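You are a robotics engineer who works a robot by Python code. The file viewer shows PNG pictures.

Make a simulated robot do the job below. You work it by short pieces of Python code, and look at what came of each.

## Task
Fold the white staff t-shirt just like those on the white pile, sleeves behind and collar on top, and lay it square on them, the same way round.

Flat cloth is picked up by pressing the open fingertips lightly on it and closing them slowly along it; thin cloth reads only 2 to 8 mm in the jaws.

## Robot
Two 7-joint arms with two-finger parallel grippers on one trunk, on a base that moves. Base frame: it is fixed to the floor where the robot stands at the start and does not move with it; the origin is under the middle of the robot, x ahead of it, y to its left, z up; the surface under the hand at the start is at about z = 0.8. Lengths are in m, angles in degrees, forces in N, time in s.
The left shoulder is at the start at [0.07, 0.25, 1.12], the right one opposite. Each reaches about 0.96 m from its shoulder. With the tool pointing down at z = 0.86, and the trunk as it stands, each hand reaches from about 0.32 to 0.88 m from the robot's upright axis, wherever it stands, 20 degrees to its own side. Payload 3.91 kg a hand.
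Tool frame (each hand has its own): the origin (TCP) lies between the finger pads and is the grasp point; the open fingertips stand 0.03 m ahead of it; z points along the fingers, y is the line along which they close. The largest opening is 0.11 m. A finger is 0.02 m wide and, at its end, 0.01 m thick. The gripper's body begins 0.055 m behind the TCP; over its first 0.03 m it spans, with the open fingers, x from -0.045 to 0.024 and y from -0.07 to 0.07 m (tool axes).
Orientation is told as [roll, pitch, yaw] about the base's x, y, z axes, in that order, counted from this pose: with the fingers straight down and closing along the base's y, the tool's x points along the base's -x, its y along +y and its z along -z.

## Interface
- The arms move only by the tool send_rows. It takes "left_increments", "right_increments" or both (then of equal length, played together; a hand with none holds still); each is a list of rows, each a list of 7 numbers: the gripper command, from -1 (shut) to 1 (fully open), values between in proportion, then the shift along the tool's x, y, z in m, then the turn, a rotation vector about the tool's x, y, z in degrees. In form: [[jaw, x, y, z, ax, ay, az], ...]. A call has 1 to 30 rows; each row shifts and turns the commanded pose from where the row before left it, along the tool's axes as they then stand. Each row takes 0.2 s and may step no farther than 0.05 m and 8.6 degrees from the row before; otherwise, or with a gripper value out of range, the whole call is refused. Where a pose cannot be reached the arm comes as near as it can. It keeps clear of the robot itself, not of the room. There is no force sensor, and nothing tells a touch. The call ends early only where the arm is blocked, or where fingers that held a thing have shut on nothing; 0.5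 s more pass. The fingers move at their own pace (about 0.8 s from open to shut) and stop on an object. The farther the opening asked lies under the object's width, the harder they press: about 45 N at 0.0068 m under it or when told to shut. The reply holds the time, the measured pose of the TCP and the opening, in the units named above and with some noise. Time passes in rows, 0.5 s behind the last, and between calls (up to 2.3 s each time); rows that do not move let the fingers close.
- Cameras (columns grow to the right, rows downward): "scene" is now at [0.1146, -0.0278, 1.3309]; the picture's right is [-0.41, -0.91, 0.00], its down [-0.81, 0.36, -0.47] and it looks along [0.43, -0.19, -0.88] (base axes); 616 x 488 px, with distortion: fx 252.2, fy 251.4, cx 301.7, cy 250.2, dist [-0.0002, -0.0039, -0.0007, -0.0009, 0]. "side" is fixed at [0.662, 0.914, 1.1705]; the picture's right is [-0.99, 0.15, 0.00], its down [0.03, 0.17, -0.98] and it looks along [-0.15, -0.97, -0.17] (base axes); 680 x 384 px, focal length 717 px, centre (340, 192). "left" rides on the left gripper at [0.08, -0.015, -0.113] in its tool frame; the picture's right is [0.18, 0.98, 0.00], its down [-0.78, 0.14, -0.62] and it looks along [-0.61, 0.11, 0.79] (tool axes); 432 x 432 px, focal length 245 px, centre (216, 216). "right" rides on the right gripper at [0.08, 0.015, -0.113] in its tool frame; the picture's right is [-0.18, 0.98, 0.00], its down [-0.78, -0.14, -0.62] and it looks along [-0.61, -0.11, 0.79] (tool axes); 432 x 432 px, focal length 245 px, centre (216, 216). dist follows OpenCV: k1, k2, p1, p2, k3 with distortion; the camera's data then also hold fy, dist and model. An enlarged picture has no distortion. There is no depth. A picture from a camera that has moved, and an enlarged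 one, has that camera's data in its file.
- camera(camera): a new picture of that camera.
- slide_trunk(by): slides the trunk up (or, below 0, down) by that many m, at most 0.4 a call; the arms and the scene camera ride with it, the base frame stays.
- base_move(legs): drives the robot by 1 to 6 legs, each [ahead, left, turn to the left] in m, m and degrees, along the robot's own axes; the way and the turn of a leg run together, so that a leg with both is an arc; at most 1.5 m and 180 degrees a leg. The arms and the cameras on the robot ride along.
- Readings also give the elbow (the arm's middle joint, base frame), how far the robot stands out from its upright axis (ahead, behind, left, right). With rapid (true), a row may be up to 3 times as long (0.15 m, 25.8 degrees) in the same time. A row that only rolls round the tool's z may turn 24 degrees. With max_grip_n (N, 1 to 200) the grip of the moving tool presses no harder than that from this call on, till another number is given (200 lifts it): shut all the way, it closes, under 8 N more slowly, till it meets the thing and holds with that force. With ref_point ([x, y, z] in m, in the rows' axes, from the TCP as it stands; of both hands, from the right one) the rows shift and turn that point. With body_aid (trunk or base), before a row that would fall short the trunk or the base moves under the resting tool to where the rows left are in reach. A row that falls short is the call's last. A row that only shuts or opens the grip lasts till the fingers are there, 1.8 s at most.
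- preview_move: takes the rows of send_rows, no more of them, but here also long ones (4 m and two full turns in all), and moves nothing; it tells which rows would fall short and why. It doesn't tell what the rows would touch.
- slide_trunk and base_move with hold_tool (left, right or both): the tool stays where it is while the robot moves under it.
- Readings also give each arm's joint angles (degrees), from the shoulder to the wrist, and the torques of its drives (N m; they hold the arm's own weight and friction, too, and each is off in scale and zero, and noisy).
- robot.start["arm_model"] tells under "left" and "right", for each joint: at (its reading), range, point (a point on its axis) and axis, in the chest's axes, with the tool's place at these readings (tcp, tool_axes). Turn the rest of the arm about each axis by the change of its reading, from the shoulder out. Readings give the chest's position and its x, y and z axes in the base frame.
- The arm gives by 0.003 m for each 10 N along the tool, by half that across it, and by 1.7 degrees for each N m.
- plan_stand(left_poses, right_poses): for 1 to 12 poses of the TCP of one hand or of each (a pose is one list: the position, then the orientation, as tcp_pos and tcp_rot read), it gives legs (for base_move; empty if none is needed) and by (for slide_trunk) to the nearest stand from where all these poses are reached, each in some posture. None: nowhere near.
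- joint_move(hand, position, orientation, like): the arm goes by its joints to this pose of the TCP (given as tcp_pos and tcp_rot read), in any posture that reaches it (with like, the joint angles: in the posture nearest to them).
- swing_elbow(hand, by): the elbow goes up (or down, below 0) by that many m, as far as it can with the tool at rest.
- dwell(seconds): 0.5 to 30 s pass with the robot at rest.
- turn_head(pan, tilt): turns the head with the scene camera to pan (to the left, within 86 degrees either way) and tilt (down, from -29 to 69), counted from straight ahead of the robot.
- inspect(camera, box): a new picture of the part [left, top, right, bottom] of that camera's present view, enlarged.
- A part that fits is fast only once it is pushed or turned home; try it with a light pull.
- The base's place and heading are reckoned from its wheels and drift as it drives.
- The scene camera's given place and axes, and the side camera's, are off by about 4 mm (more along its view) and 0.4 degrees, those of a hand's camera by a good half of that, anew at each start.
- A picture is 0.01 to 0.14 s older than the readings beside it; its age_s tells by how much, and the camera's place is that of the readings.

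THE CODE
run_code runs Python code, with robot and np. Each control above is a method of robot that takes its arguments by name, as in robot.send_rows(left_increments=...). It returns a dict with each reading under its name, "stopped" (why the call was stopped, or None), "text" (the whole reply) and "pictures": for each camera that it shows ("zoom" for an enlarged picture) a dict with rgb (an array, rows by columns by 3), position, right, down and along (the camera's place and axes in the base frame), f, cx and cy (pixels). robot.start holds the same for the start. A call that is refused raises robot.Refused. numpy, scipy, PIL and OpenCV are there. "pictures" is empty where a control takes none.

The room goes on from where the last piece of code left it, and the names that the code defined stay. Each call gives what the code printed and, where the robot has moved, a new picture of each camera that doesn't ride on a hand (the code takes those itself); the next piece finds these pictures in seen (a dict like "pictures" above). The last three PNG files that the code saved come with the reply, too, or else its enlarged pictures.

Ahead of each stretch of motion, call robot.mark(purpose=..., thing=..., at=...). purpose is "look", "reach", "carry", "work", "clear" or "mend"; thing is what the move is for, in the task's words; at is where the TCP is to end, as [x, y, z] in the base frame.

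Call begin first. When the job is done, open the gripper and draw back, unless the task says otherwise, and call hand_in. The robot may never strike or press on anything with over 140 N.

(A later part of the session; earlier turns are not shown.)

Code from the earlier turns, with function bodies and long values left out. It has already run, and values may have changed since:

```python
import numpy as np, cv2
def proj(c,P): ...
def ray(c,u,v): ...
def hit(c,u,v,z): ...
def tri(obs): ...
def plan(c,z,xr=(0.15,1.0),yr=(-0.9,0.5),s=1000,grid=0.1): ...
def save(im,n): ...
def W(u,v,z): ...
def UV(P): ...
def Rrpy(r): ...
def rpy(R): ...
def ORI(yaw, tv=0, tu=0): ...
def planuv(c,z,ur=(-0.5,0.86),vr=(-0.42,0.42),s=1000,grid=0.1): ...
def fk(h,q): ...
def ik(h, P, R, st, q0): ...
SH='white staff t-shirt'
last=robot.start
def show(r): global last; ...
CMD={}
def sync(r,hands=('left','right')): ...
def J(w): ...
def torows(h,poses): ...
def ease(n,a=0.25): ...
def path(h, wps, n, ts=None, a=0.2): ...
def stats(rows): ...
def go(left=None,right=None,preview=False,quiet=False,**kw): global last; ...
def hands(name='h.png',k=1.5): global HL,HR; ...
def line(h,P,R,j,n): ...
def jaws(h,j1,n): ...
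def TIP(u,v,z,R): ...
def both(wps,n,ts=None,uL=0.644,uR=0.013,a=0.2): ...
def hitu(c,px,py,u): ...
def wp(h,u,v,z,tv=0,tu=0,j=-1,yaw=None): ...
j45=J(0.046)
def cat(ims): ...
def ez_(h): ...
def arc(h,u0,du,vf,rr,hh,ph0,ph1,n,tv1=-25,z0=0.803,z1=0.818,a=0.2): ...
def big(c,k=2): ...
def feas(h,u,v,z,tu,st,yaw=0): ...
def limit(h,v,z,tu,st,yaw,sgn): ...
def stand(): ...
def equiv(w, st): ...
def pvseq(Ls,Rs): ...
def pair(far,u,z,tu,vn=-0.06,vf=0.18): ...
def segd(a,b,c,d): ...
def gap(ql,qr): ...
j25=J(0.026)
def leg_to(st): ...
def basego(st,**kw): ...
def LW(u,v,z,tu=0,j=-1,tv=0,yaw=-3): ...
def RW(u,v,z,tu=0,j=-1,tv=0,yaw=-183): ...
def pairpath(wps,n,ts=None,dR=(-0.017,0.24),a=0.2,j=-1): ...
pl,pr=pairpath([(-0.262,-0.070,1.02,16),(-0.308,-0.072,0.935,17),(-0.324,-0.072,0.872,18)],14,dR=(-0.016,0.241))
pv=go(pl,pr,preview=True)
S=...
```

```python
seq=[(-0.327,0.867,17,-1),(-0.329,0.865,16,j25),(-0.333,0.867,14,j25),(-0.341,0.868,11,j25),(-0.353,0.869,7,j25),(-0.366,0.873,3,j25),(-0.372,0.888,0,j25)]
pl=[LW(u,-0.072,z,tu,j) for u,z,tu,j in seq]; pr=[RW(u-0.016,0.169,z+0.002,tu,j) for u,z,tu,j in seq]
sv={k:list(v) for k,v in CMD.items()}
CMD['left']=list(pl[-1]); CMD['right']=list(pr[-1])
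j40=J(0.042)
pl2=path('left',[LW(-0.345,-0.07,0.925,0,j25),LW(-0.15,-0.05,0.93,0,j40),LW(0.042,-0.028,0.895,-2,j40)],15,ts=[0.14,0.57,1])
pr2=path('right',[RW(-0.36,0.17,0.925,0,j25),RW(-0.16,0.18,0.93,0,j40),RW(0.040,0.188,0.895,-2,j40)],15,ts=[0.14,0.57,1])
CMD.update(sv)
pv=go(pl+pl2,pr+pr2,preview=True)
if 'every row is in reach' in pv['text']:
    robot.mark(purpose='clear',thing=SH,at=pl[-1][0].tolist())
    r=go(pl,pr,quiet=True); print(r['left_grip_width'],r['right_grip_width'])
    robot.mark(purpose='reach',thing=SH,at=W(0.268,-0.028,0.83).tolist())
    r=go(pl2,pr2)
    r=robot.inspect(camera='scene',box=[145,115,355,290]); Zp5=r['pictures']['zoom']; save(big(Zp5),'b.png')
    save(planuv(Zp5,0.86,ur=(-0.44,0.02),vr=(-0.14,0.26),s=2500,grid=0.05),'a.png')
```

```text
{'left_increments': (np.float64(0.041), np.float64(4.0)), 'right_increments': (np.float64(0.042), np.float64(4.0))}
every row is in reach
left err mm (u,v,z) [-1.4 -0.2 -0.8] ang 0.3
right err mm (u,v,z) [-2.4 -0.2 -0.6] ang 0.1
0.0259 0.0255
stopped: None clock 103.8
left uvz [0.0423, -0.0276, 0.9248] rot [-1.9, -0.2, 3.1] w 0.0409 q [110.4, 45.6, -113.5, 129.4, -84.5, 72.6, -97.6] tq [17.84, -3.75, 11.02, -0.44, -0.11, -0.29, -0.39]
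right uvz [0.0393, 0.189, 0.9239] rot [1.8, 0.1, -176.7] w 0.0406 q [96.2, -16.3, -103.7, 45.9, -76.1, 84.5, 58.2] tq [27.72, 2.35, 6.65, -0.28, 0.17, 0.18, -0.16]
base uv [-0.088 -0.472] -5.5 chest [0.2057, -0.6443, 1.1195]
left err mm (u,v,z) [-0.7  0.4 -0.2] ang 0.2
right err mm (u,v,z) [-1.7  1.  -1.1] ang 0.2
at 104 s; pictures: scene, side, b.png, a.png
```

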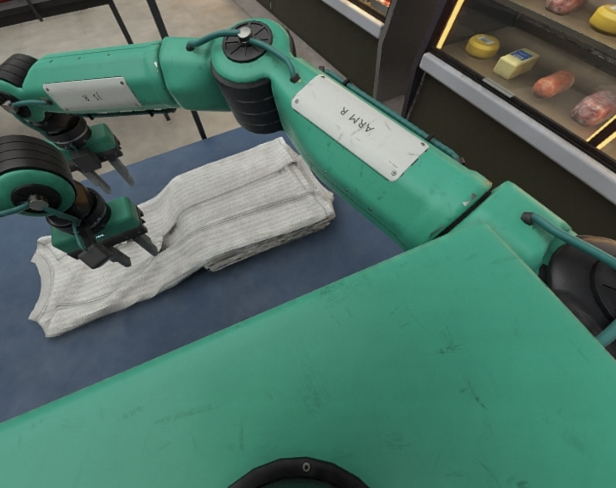

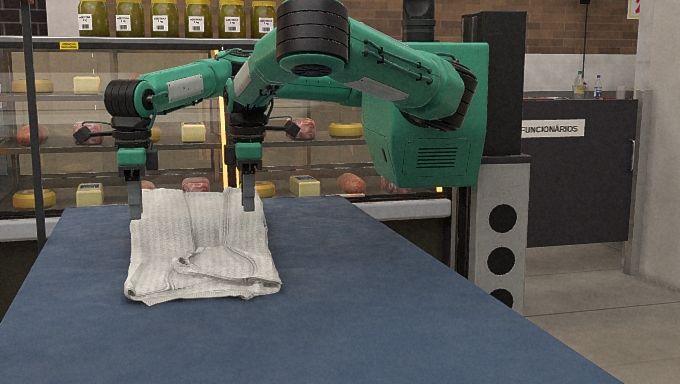

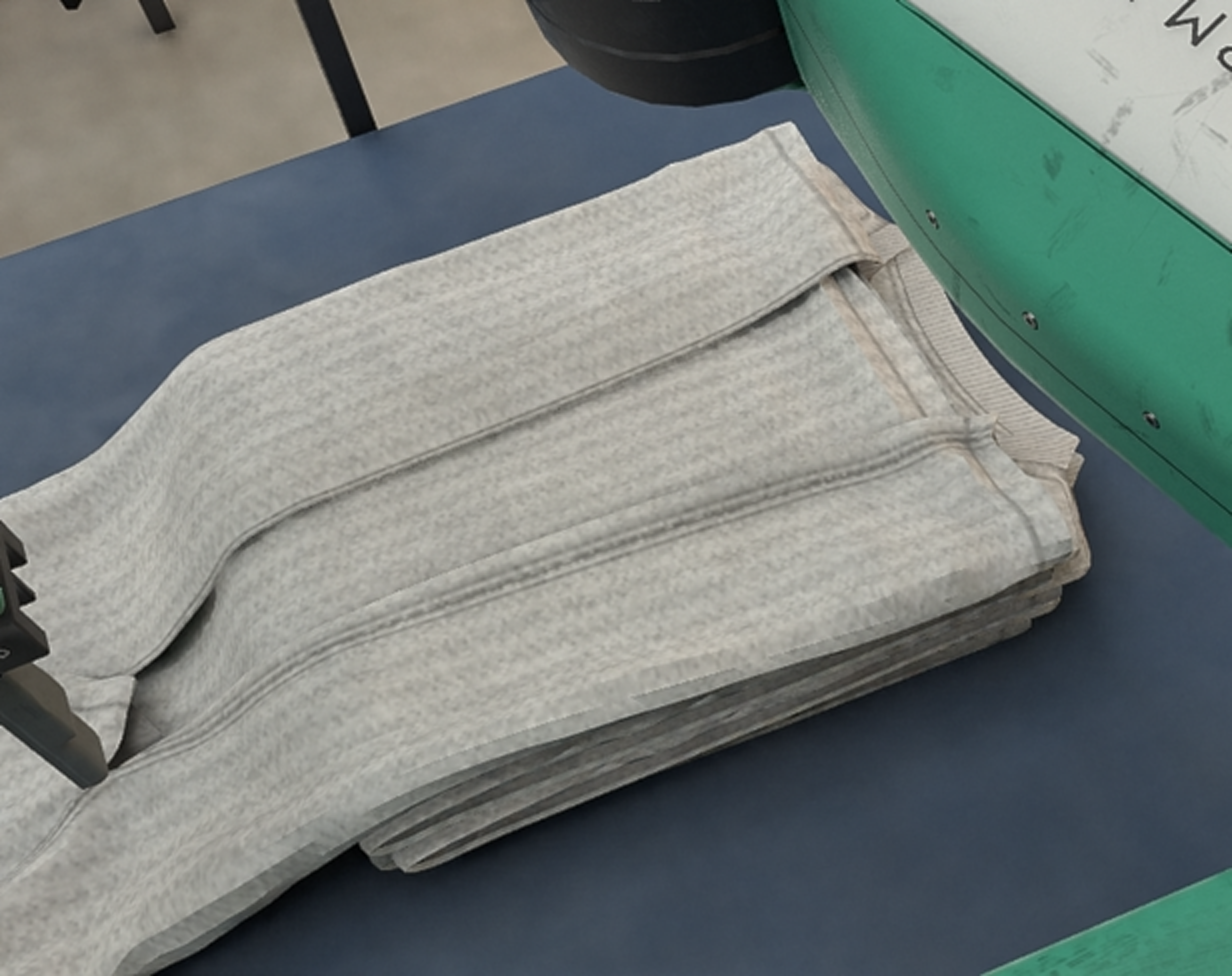

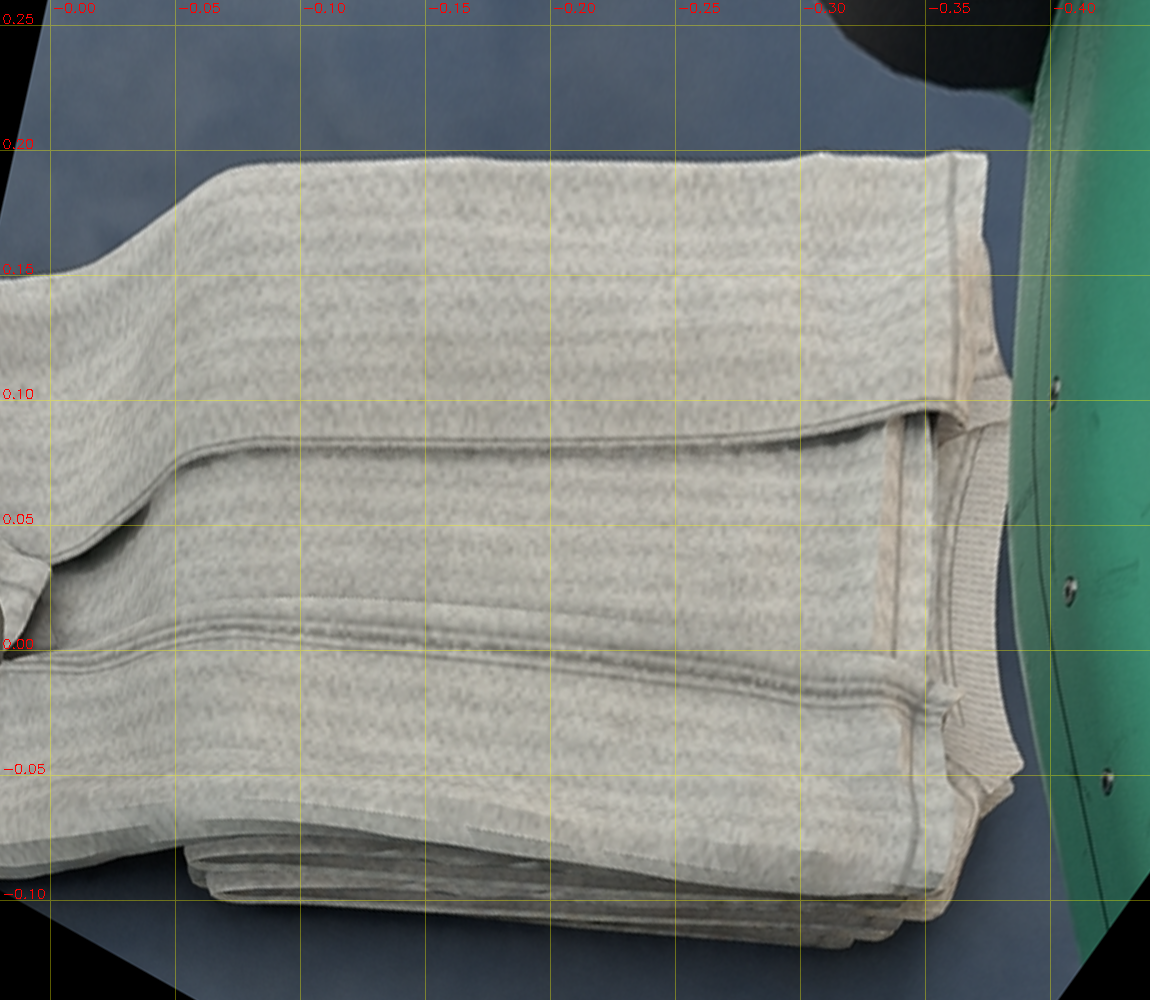

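```python
robot.mark(purpose='reach',thing=SH,at=W(0.268,-0.028,0.83).tolist())
r=basego((0.138,-0.47,-5.5))
hands()
save(cat([planuv(HL,0.811,ur=(0.15,0.37),vr=(-0.11,0.13),s=3000,grid=0.02),planuv(HR,0.811,ur=(0.15,0.37),vr=(0.03,0.27),s=3000,grid=0.02)]),'b.png')
r=robot.inspect(camera='side',box=[110,230,300,320]); Zc=r['pictures']['zoom']; save(big(Zc),'a.png')
```

```text
leg [-0.02   0.225  0.   ]
stopped: None clock 105.9
left uvz [0.2672, -0.0271, 0.9248] rot [-2.0, -0.2, 3.2] w 0.0409 q [110.4, 45.6, -113.5, 129.4, -84.6, 72.6, -97.5] tq [18.06, -4.65, 10.58, -1.04, 0.03, -0.17, -0.27]
right uvz [0.2643, 0.1896, 0.9237] rot [2.0, 0.1, -176.6] w 0.0406 q [96.2, -16.4, -103.8, 45.7, -76.1, 84.7, 58.1] tq [28.06, 3.0, 6.04, -0.86, 0.12, 0.09, -0.11]
base uv [ 0.136 -0.476] -5.1 chest [0.1824, -0.421, 1.1196]
clock: 105.9
left_tcp_pos: [0.6092, -0.2463, 0.9248]
left_tcp_rot: [-2.0, -0.2, 3.2]
left_grip_width: 0.0409
left_joint angles: [110.4, 45.6, -113.5, 129.4, -84.6, 72.6, -97.5]
left_joint torques: [18
at 106 s; pictures: scene, side, h.png, b.png, a.png
```

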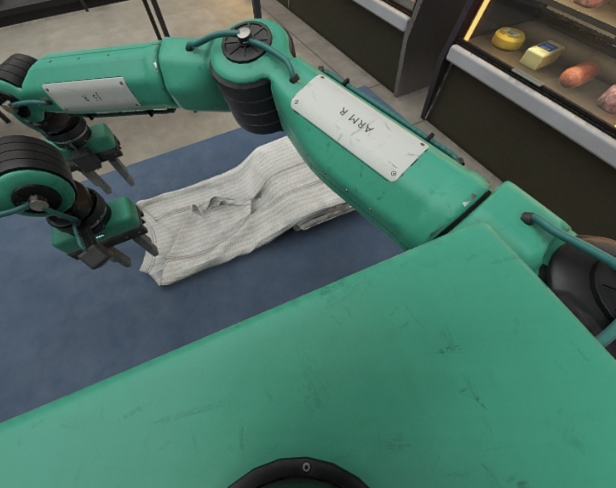

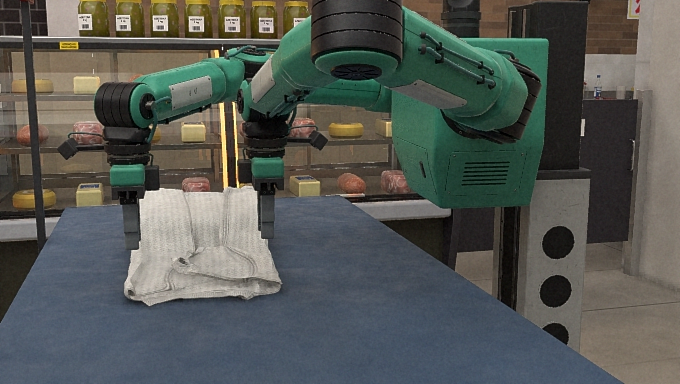

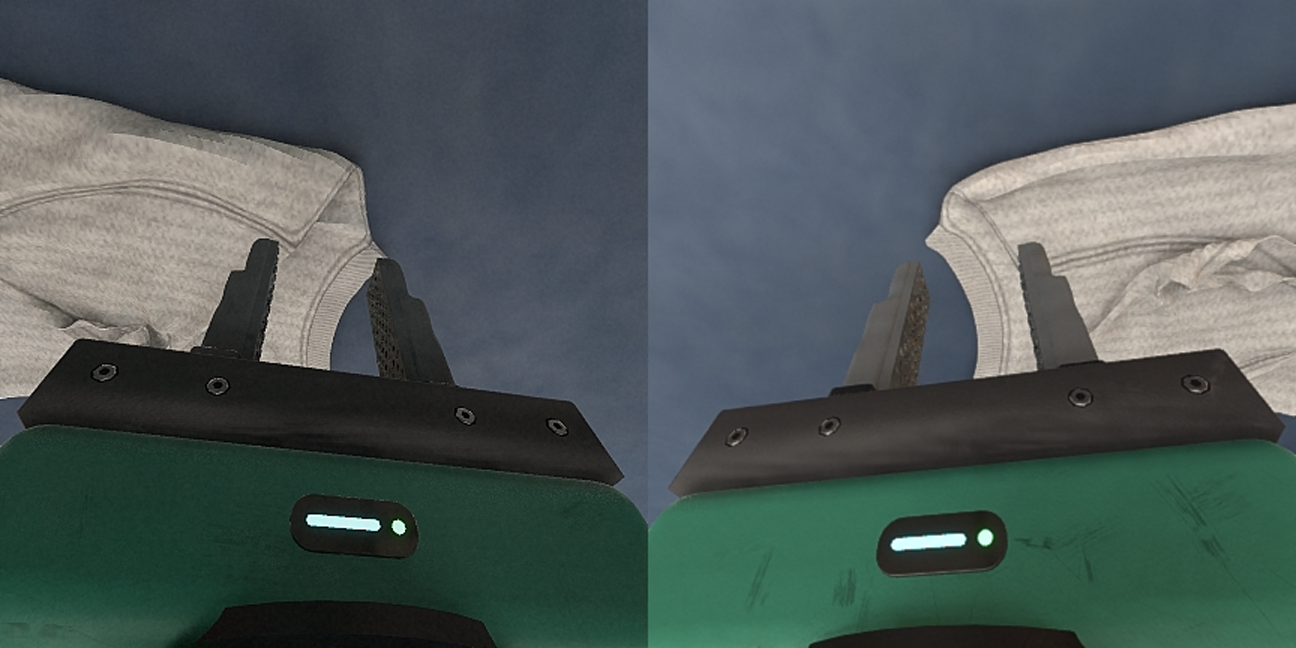

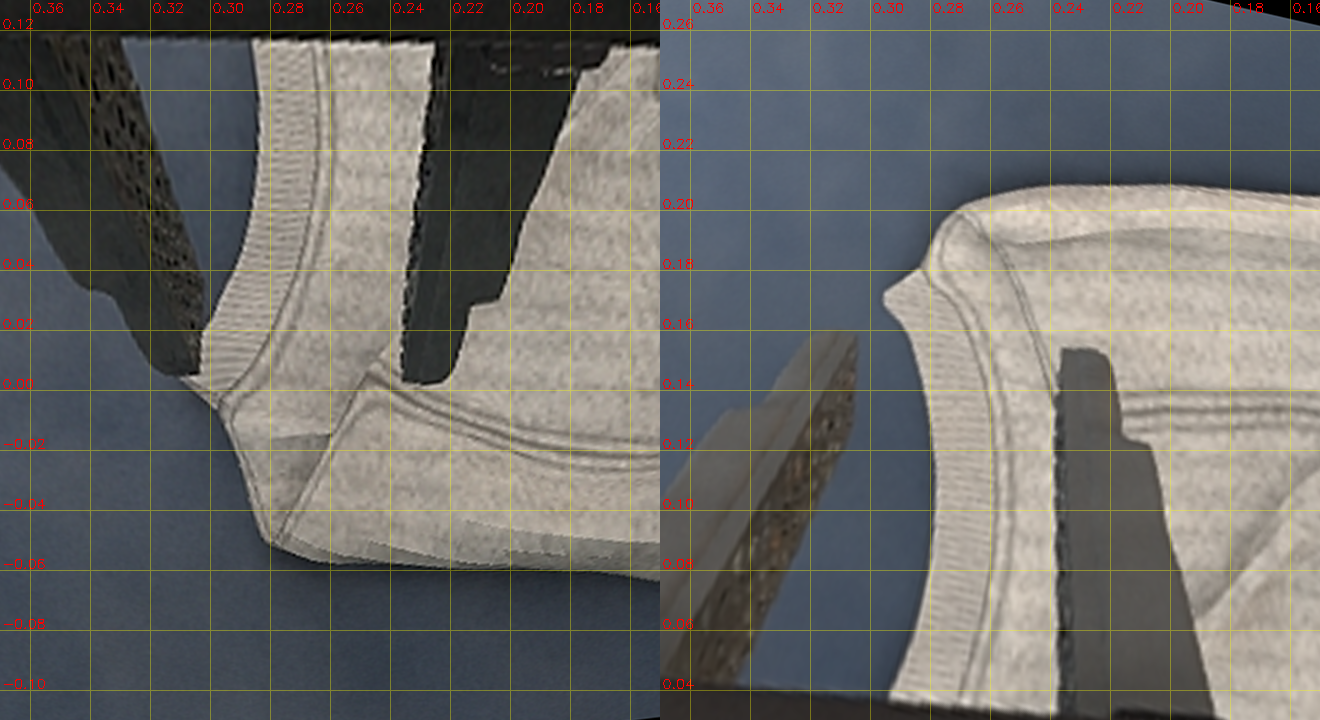

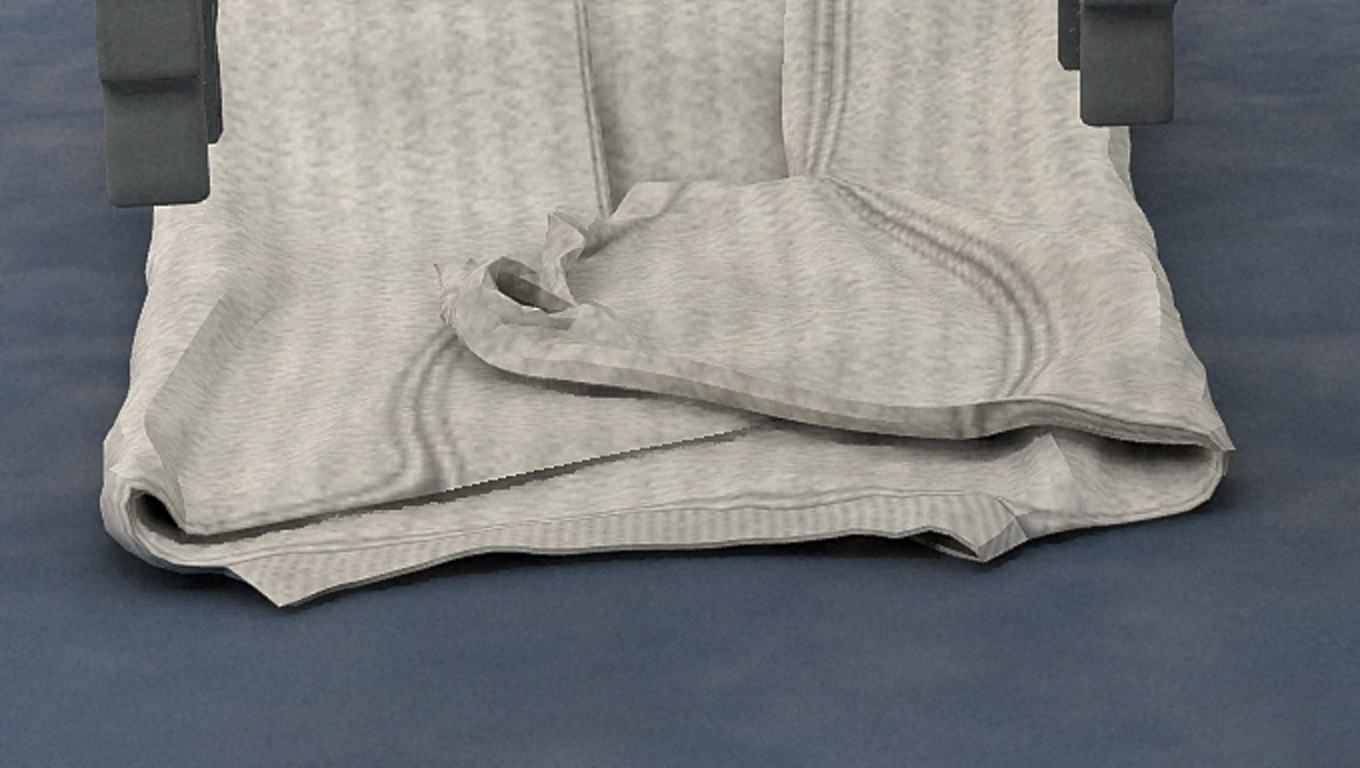

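```python
j52=J(0.051)
pl=path('left',[LW(0.267,-0.033,0.83,-2,j52),LW(0.267,-0.034,0.799,-2,j52)],7); pr=path('right',[RW(0.262,0.189,0.83,-2,j52),RW(0.262,0.189,0.801,-2,j52)],7)
pv=go(pl,pr,preview=True)
if 'every row is in reach' in pv['text']:
    robot.mark(purpose='reach',thing=SH,at=pl[-1][0].tolist())
    r=go(pl,pr); hands()
```

```text
{'left_increments': (np.float64(0.016), np.float64(0.0)), 'right_increments': (np.float64(0.016), np.float64(0.0))}
every row is in reach
stopped: None clock 107.8
left uvz [0.2664, -0.0343, 0.8314] rot [-1.9, -0.4, 3.2] w 0.0508 q [100.5, 43.5, -119.7, 128.3, -98.5, 65.9, -93.1] tq [15.32, -2.64, 8.11, 1.64, 0.05, -0.2, -0.4]
right uvz [0.2616, 0.1896, 0.8346] rot [2.4, 0.1, -176.6] w 0.0493 q [88.5, -17.9, -107.8, 42.5, -79.5, 79.1, 57.0] tq [22.19, -0.8, 4.05, 0.36, 0.27, 0.11, -0.22]
base uv [ 0.136 -0.476] -5.2 chest [0.1815, -0.4225, 1.1198]
left err mm (u,v,z) [-1.7 -0.3  2.4] ang 0.3
right err mm (u,v,z) [-1.5  0.6  3.6] ang 0.4
at 108 s; pictures: scene, side, h.png
```

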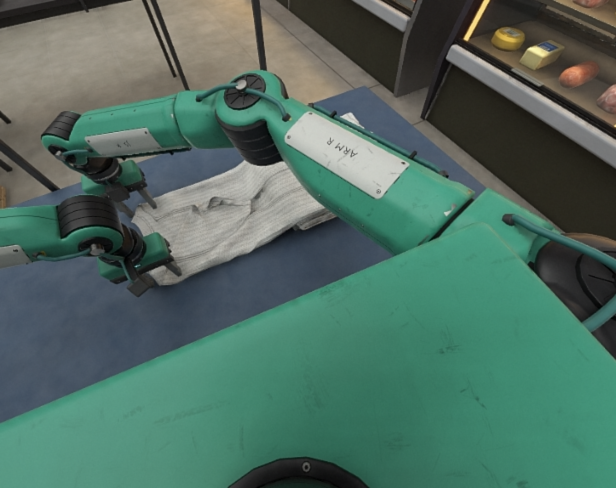

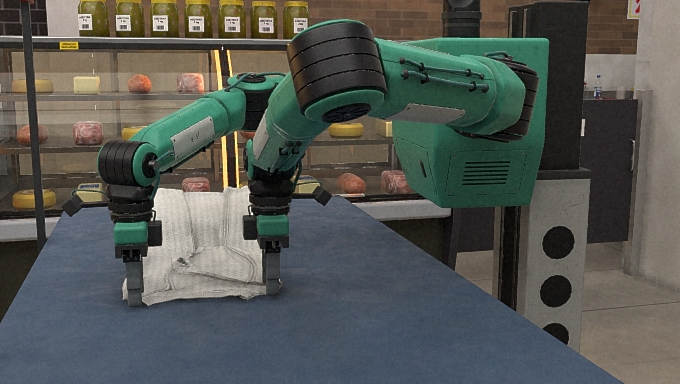

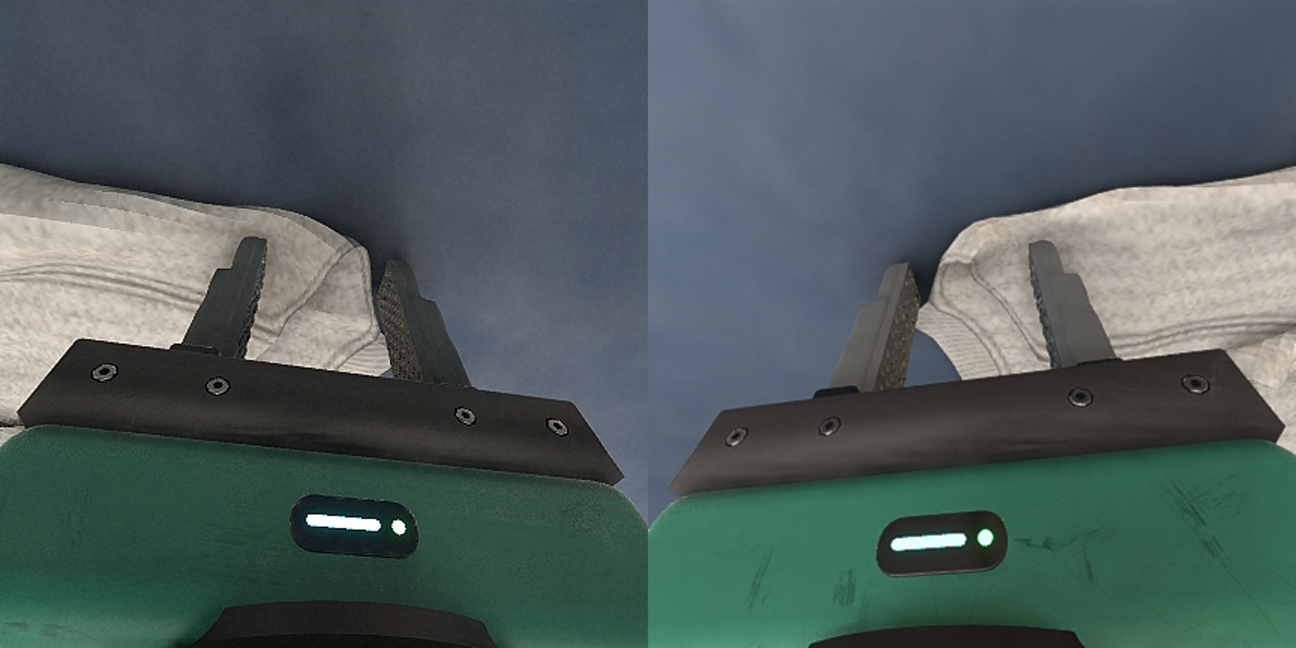

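```python
n=10
pl=[LW(0.267-0.021*(i+1)/n,-0.034-0.001*(i+1)/n,0.799+0.0005*(i+1)/n,-2,j52+(-1-j52)*(i+1)/n) for i in range(n)]
pr=[RW(0.262-0.021*(i+1)/n,0.189-0.001*(i+1)/n,0.801+0.001*(i+1)/n,-2,j52+(-1-j52)*(i+1)/n) for i in range(n)]
r=go(pl,pr); hands()
r=robot.inspect(camera='side',box=[110,230,300,320]); Zc=r['pictures']['zoom']; save(big(Zc),'a.png')
```

```text
stopped: None clock 110.3
left uvz [0.2468, -0.0348, 0.8319] rot [-1.9, -0.2, 3.1] w 0.0066 q [99.8, 40.3, -118.3, 127.2, -97.8, 66.2, -91.2] tq [16.68, -3.23, 7.93, 0.73, 0.11, -0.57, -0.32]
right uvz [0.2417, 0.1875, 0.8355] rot [1.8, 0.1, -176.9] w 0.0038 q [89.4, -13.9, -107.7, 48.2, -79.7, 78.0, 58.8] tq [22.82, 0.53, 3.14, 0.79, -0.15, 0.32, -0.18]
base uv [ 0.136 -0.476] -5.2 chest [0.1812, -0.4225, 1.1195]
left err mm (u,v,z) [-0.2  0.2  2.4] ang 0.2
right err mm (u,v,z) [-0.4 -0.5  3.5] ang 0.2
at 110 s; pictures: scene, side, h.png, a.png
```

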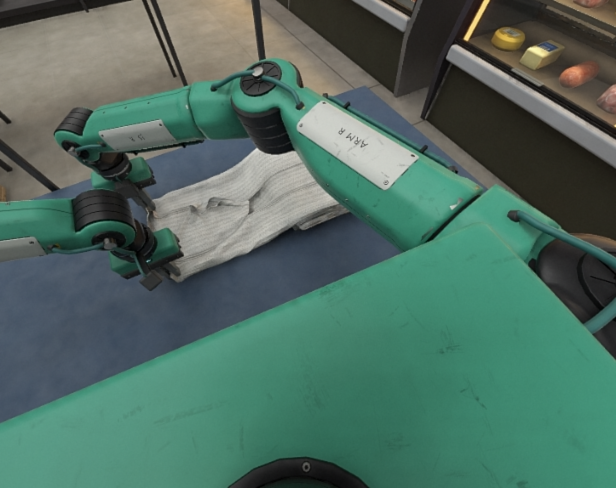

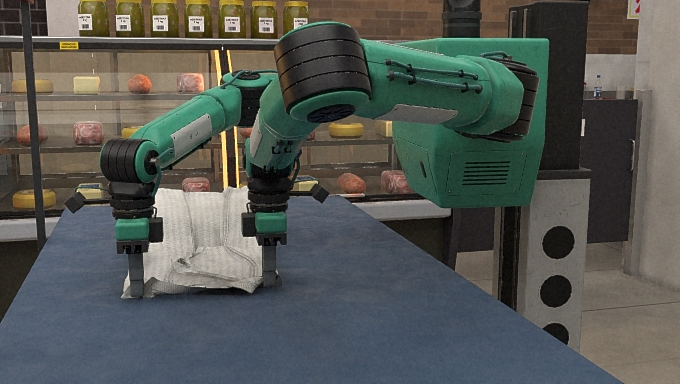

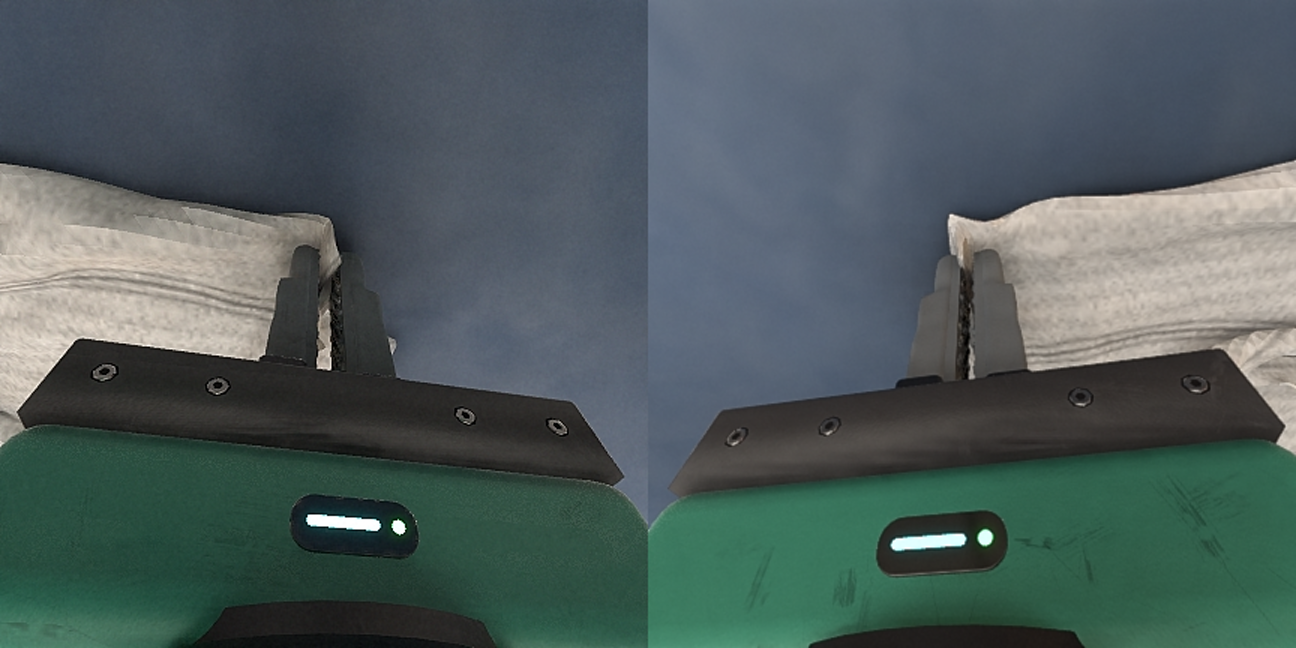

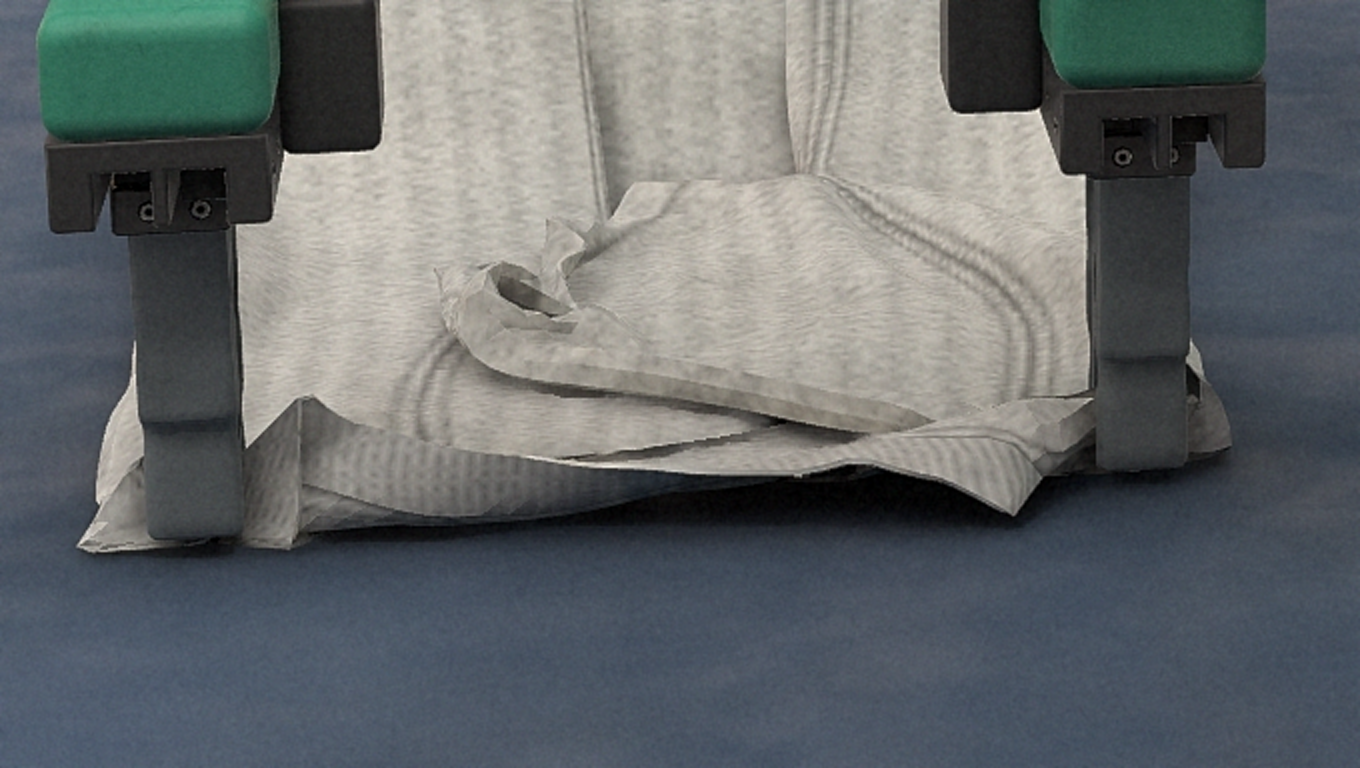

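```python
wl=[(0.230,-0.036,0.85,0,-0.005),(0.16,-0.04,0.97,4,-0.007),(0.06,-0.045,1.08,8,-0.009),(-0.015,-0.049,1.128,11,-0.010),(-0.06,-0.051,1.136,12,-0.011)]
pl=path('left',[LW(u,v,z,tu) for u,v,z,tu,d in wl],24); pr=path('right',[RW(u+d,v+0.224,z+0.002,tu) for u,v,z,tu,d in wl],24)
pv=go(pl,pr,preview=True)
if 'every row is in reach' in pv['text']:
    robot.mark(purpose='work',thing=SH,at=W(-0.347,-0.063,0.91).tolist())
    r=go(pl,pr); hands()
    r=robot.inspect(camera='side',box=[90,40,330,280]); save(big(r['pictures']['zoom']),'a.png')
```

```text
{'left_increments': (np.float64(0.024), np.float64(0.8)), 'right_increments': (np.float64(0.025), np.float64(0.8))}
every row is in reach
stopped: None clock 116.3
left uvz [-0.068, -0.0524, 1.1647] rot [11.7, 0.4, 3.1] w 0.0066 q [125.3, -9.3, -93.3, 77.2, -54.4, 101.1, -92.5] tq [19.81, 5.61, 10.71, -4.61, 0.22, 0.1, -0.23]
right uvz [-0.0782, 0.1726, 1.1667] rot [-11.9, -0.7, -176.8] w 0.0035 q [112.6, 29.9, -91.5, 73.6, -64.8, 96.8, 45.0] tq [27.11, -1.89, 9.24, -1.02, 0.3, -0.21, -0.16]
base uv [ 0.136 -0.476] -5.2 chest [0.1828, -0.4253, 1.1199]
left err mm (u,v,z) [-1.8 -1.4 -0.6] ang 0.4
right err mm (u,v,z) [-1.  -0.4 -0.6] ang 0.1
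at 118 s; pictures: scene, side, h.png, a.png
```

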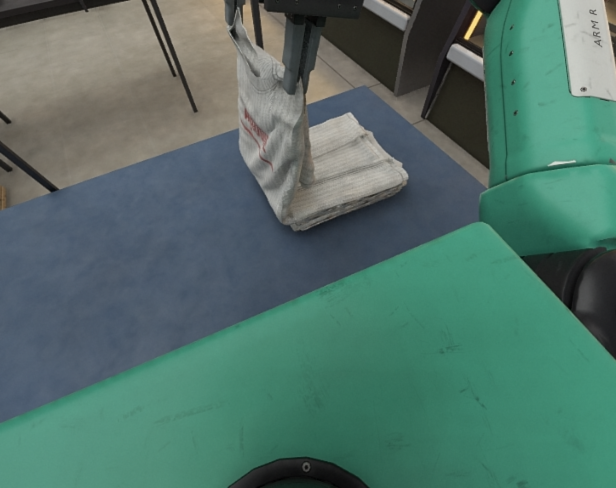

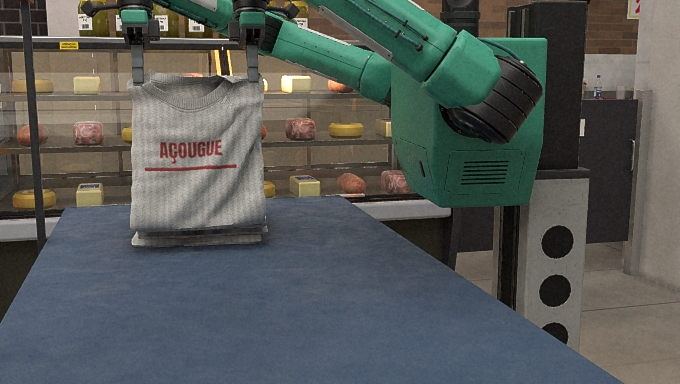

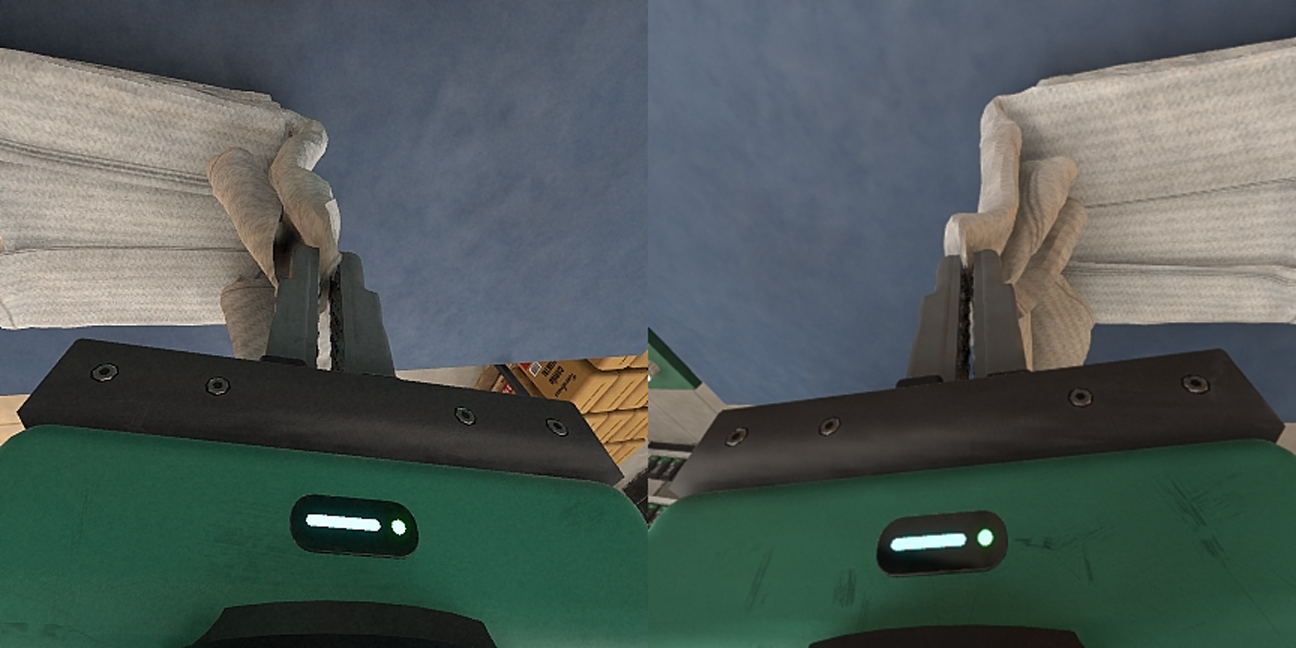

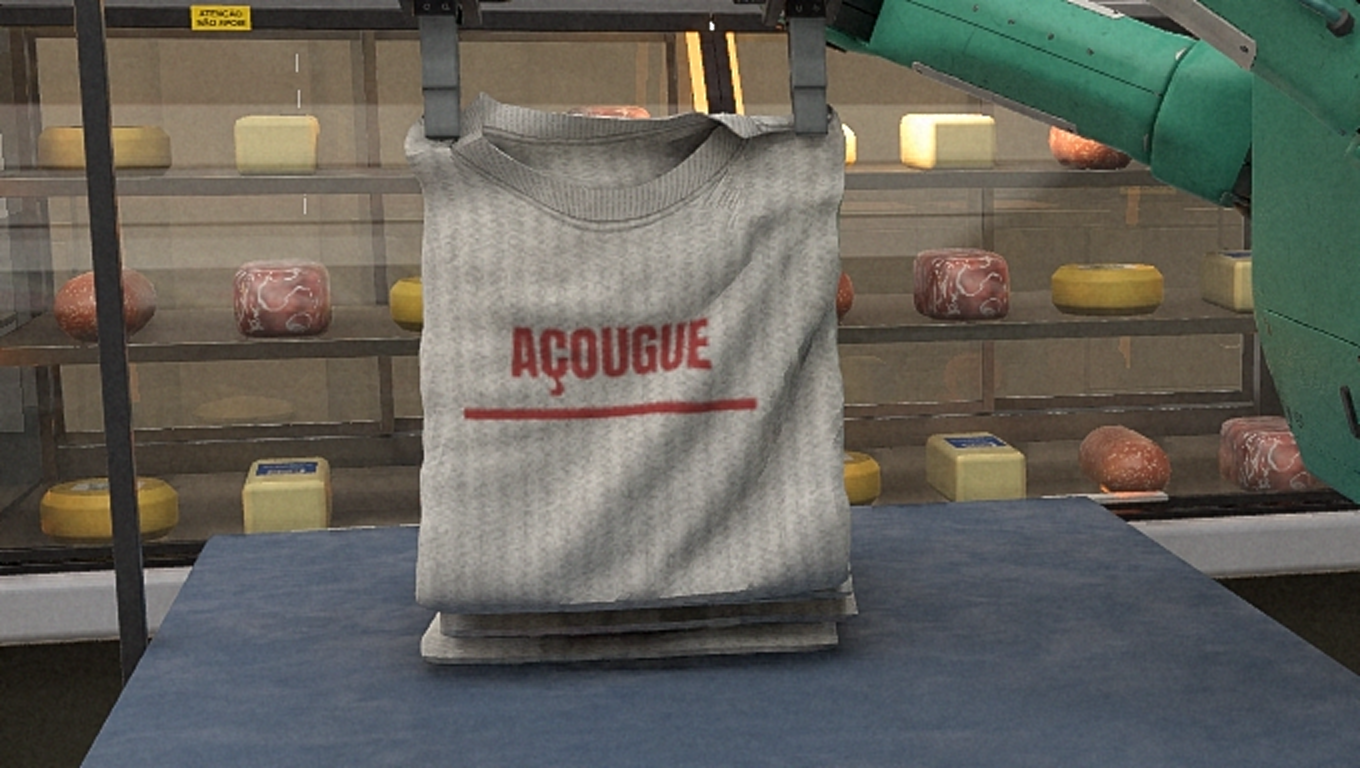

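```python
ST4=(-0.158,-0.472,-5.2)
for h in ('left','right'):
    q,e,a,el=ik(h,CMD[h][0],CMD[h][1],ST4+(1.12,),np.array(last[h+'_joint angles'])); print(h,q.round(0),round(e,4))
keep={k:list(v) for k,v in CMD.items()}
robot.mark(purpose='work',thing=SH,at=W(-0.347,-0.063,0.91).tolist())
r=basego(ST4,hold_tool='both')
hands()
r=robot.inspect(camera='scene',box=[60,90,330,320]); Zp6=r['pictures']['zoom']; save(big(Zp6),'b.png')
save(planuv(Zp6,0.86,ur=(-0.44,0.02),vr=(-0.14,0.26),s=2500,grid=0.05),'a.png')
```

```text
left [127.  33. -94. 115. -56. 104. -97.] 0.0
right [112.  -4. -91.  52. -63.  92.  57.] 0.0
leg [ 0.031 -0.293  0.   ]
stopped: None clock 124.1
left uvz [-0.0632, -0.0506, 1.1651] rot [11.9, 0.7, 3.3] w 0.0066 q [128.1, 33.4, -93.9, 116.3, -54.7, 103.5, -95.6] tq [16.92, -2.91, 10.1, -4.98, 0.07, -0.02, -0.25]
right uvz [-0.0728, 0.1743, 1.1668] rot [-11.9, -0.6, -176.6] w 0.0035 q [113.1, -3.8, -90.5, 54.4, -63.2, 91.5, 58.6] tq [27.79, 4.51, 7.0, -1.49, 0.27, -0.17, -0.1]
base uv [-0.158 -0.469] -5.2 chest [0.219, -0.7138, 1.1191]
clock: 124.1
left_tcp_pos: [0.6215, -0.5773, 1.1651]
left_tcp_rot: [11.9, 0.7, 3.3]
left_grip_width: 0.0066
left_joint angles: [128.1, 33.4, -93.9, 116.3, -54.7, 103.5, -95.6]
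left_joint torques: [16.
at 125 s; pictures: scene, side, h.png, b.png, a.png
```

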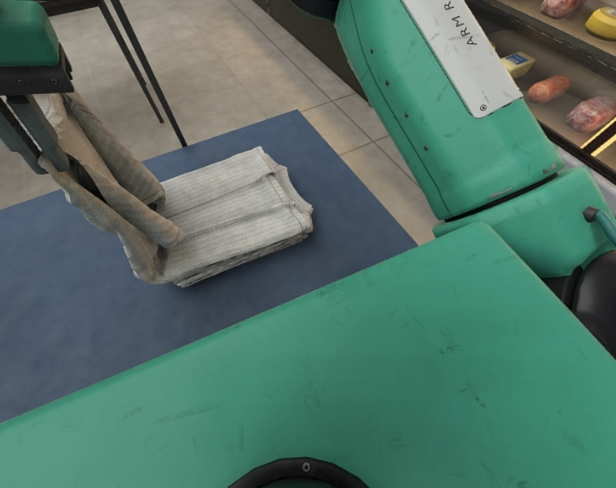

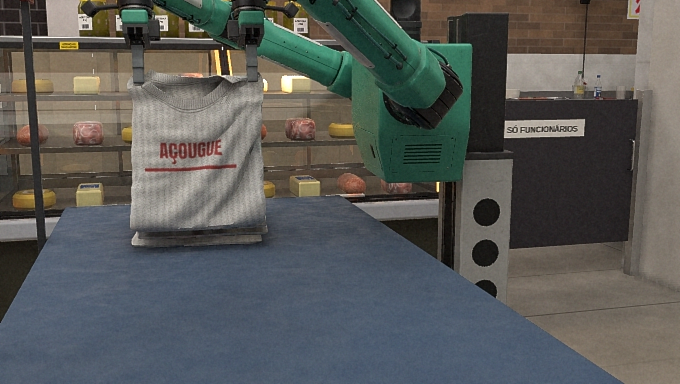

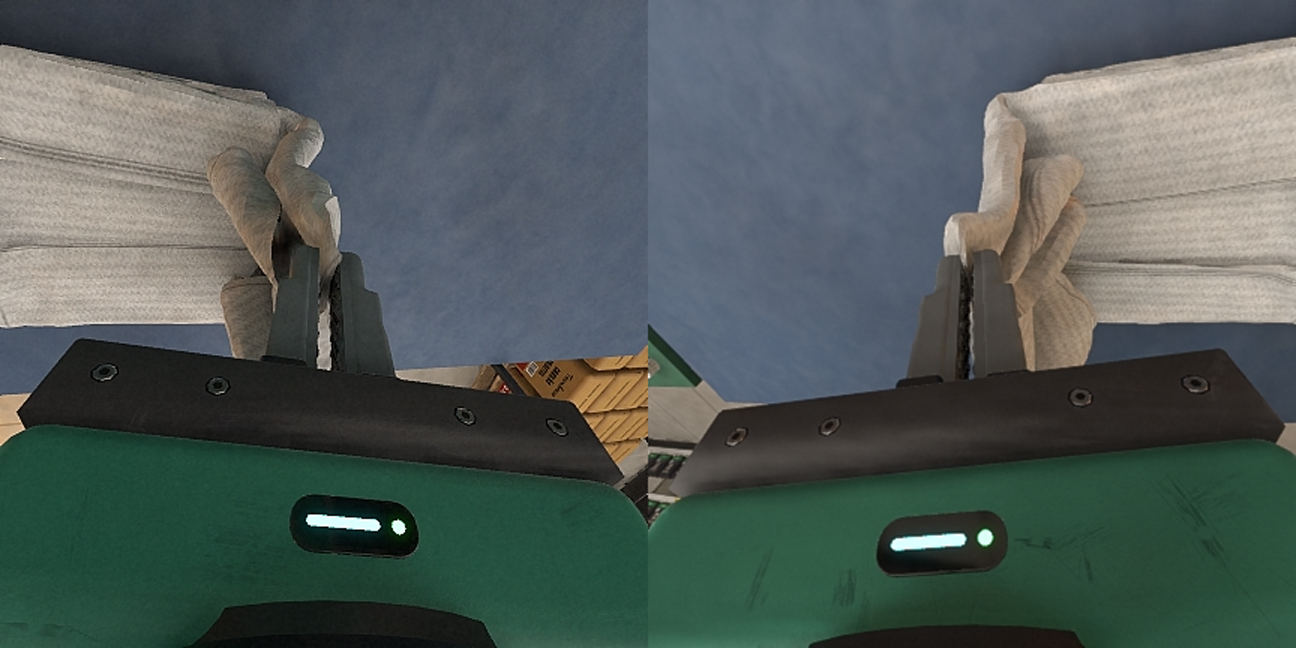

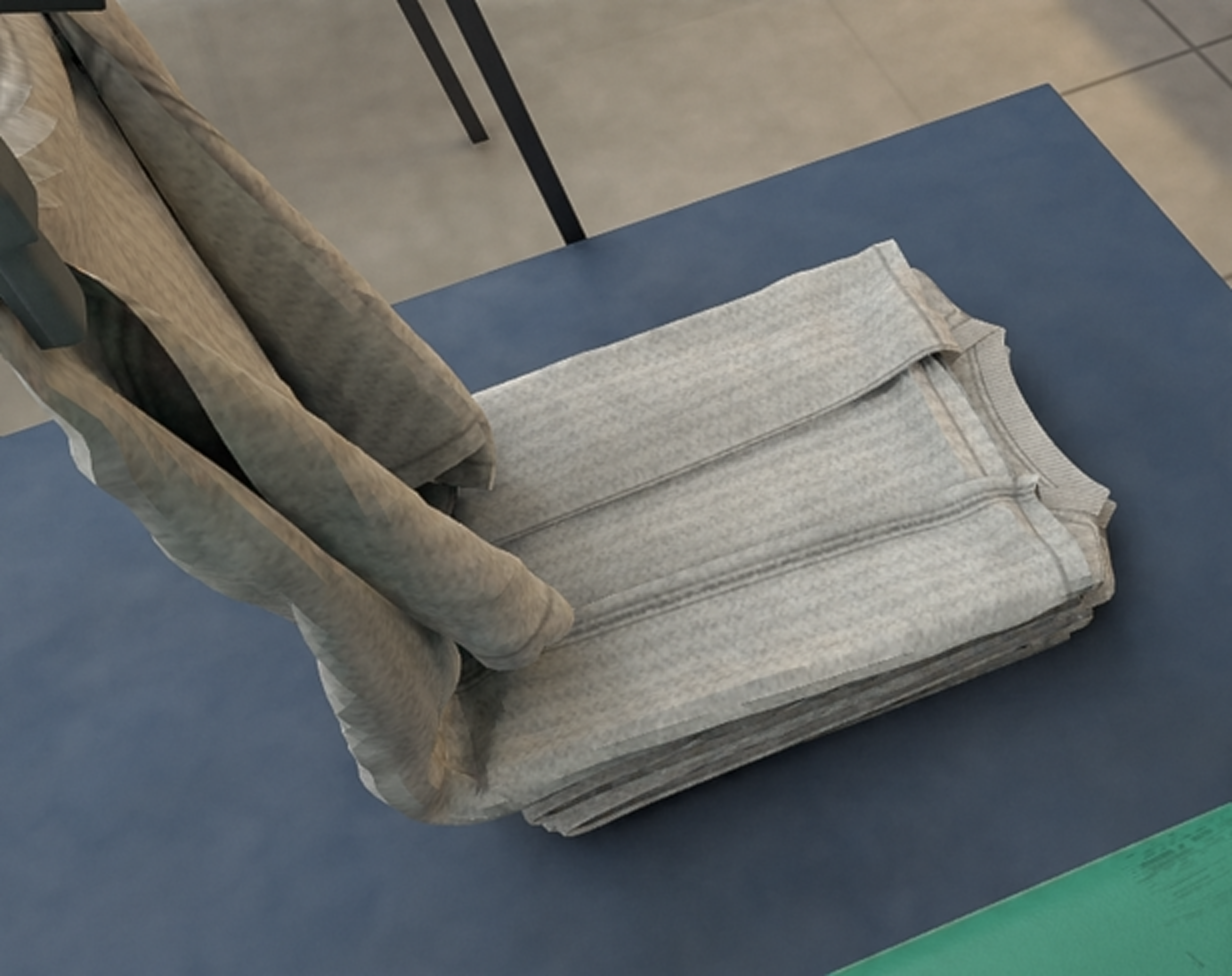

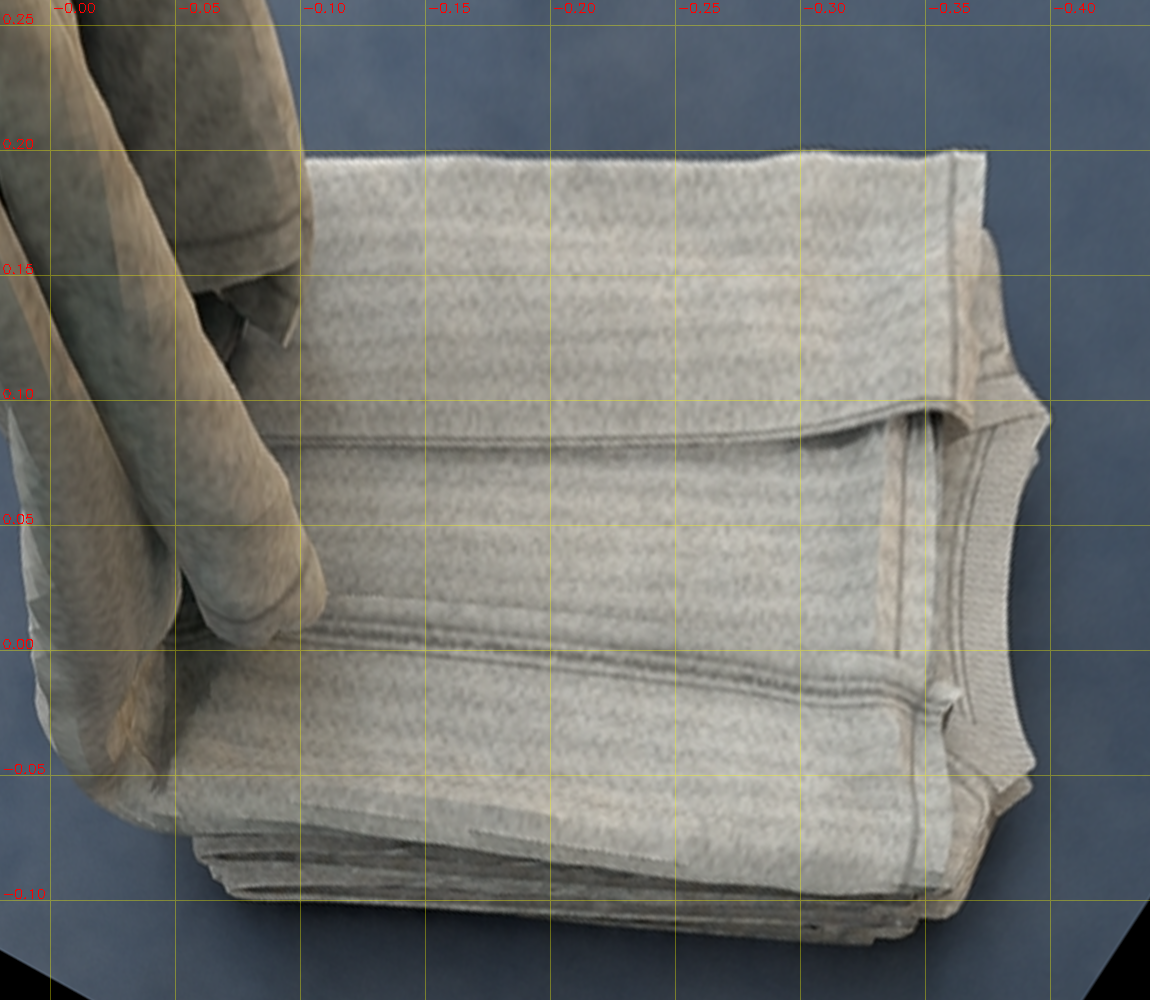

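```python
wl=[(-0.14,-0.054,1.106,16,-0.012),(-0.225,-0.058,1.037,22,-0.014),(-0.29,-0.061,0.962,27,-0.015),(-0.322,-0.063,0.908,31,-0.016)]
pl=path('left',[LW(u,v,z,tu) for u,v,z,tu,d in wl],22); pr=path('right',[RW(u+d,v+0.226,z+0.002,tu) for u,v,z,tu,d in wl],22)
pv=go(pl,pr,preview=True)
if 'every row is in reach' in pv['text']:
    r=go(pl,pr); hands()
    r=robot.inspect(camera='scene',box=[110,110,340,310]); Zp7=r['pictures']['zoom']; save(big(Zp7),'b.png')
    r=robot.inspect(camera='side',box=[110,160,290,260]); save(big(r['pictures']['zoom']),'a.png')
```

```text
{'left_increments': (np.float64(0.02), np.float64(1.2)), 'right_increments': (np.float64(0.021), np.float64(1.2))}
every row is in reach
stopped: None clock 130.1
left uvz [-0.3395, -0.0629, 0.9328] rot [31.3, 1.5, 3.7] w 0.0063 q [108.7, -18.8, -110.5, 81.9, -63.1, 98.5, -85.4] tq [20.1, 4.48, 9.62, -1.77, 0.23, 0.32, -0.19]
right uvz [-0.3554, 0.1626, 0.9354] rot [-31.1, -1.3, -176.4] w 0.0035 q [89.0, 40.7, -91.0, 88.0, -66.8, 67.9, 40.0] tq [25.32, 0.81, 9.77, 1.42, 0.38, -0.44, -0.17]
base uv [-0.158 -0.469] -5.2 chest [0.2189, -0.7171, 1.1187]
left err mm (u,v,z) [-2.   0.1 -0.9] ang 0.3
right err mm (u,v,z) [-2.  -0.4 -0.3] ang 0.3
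at 133 s; pictures: scene, side, h.png, b.png, a.png
```

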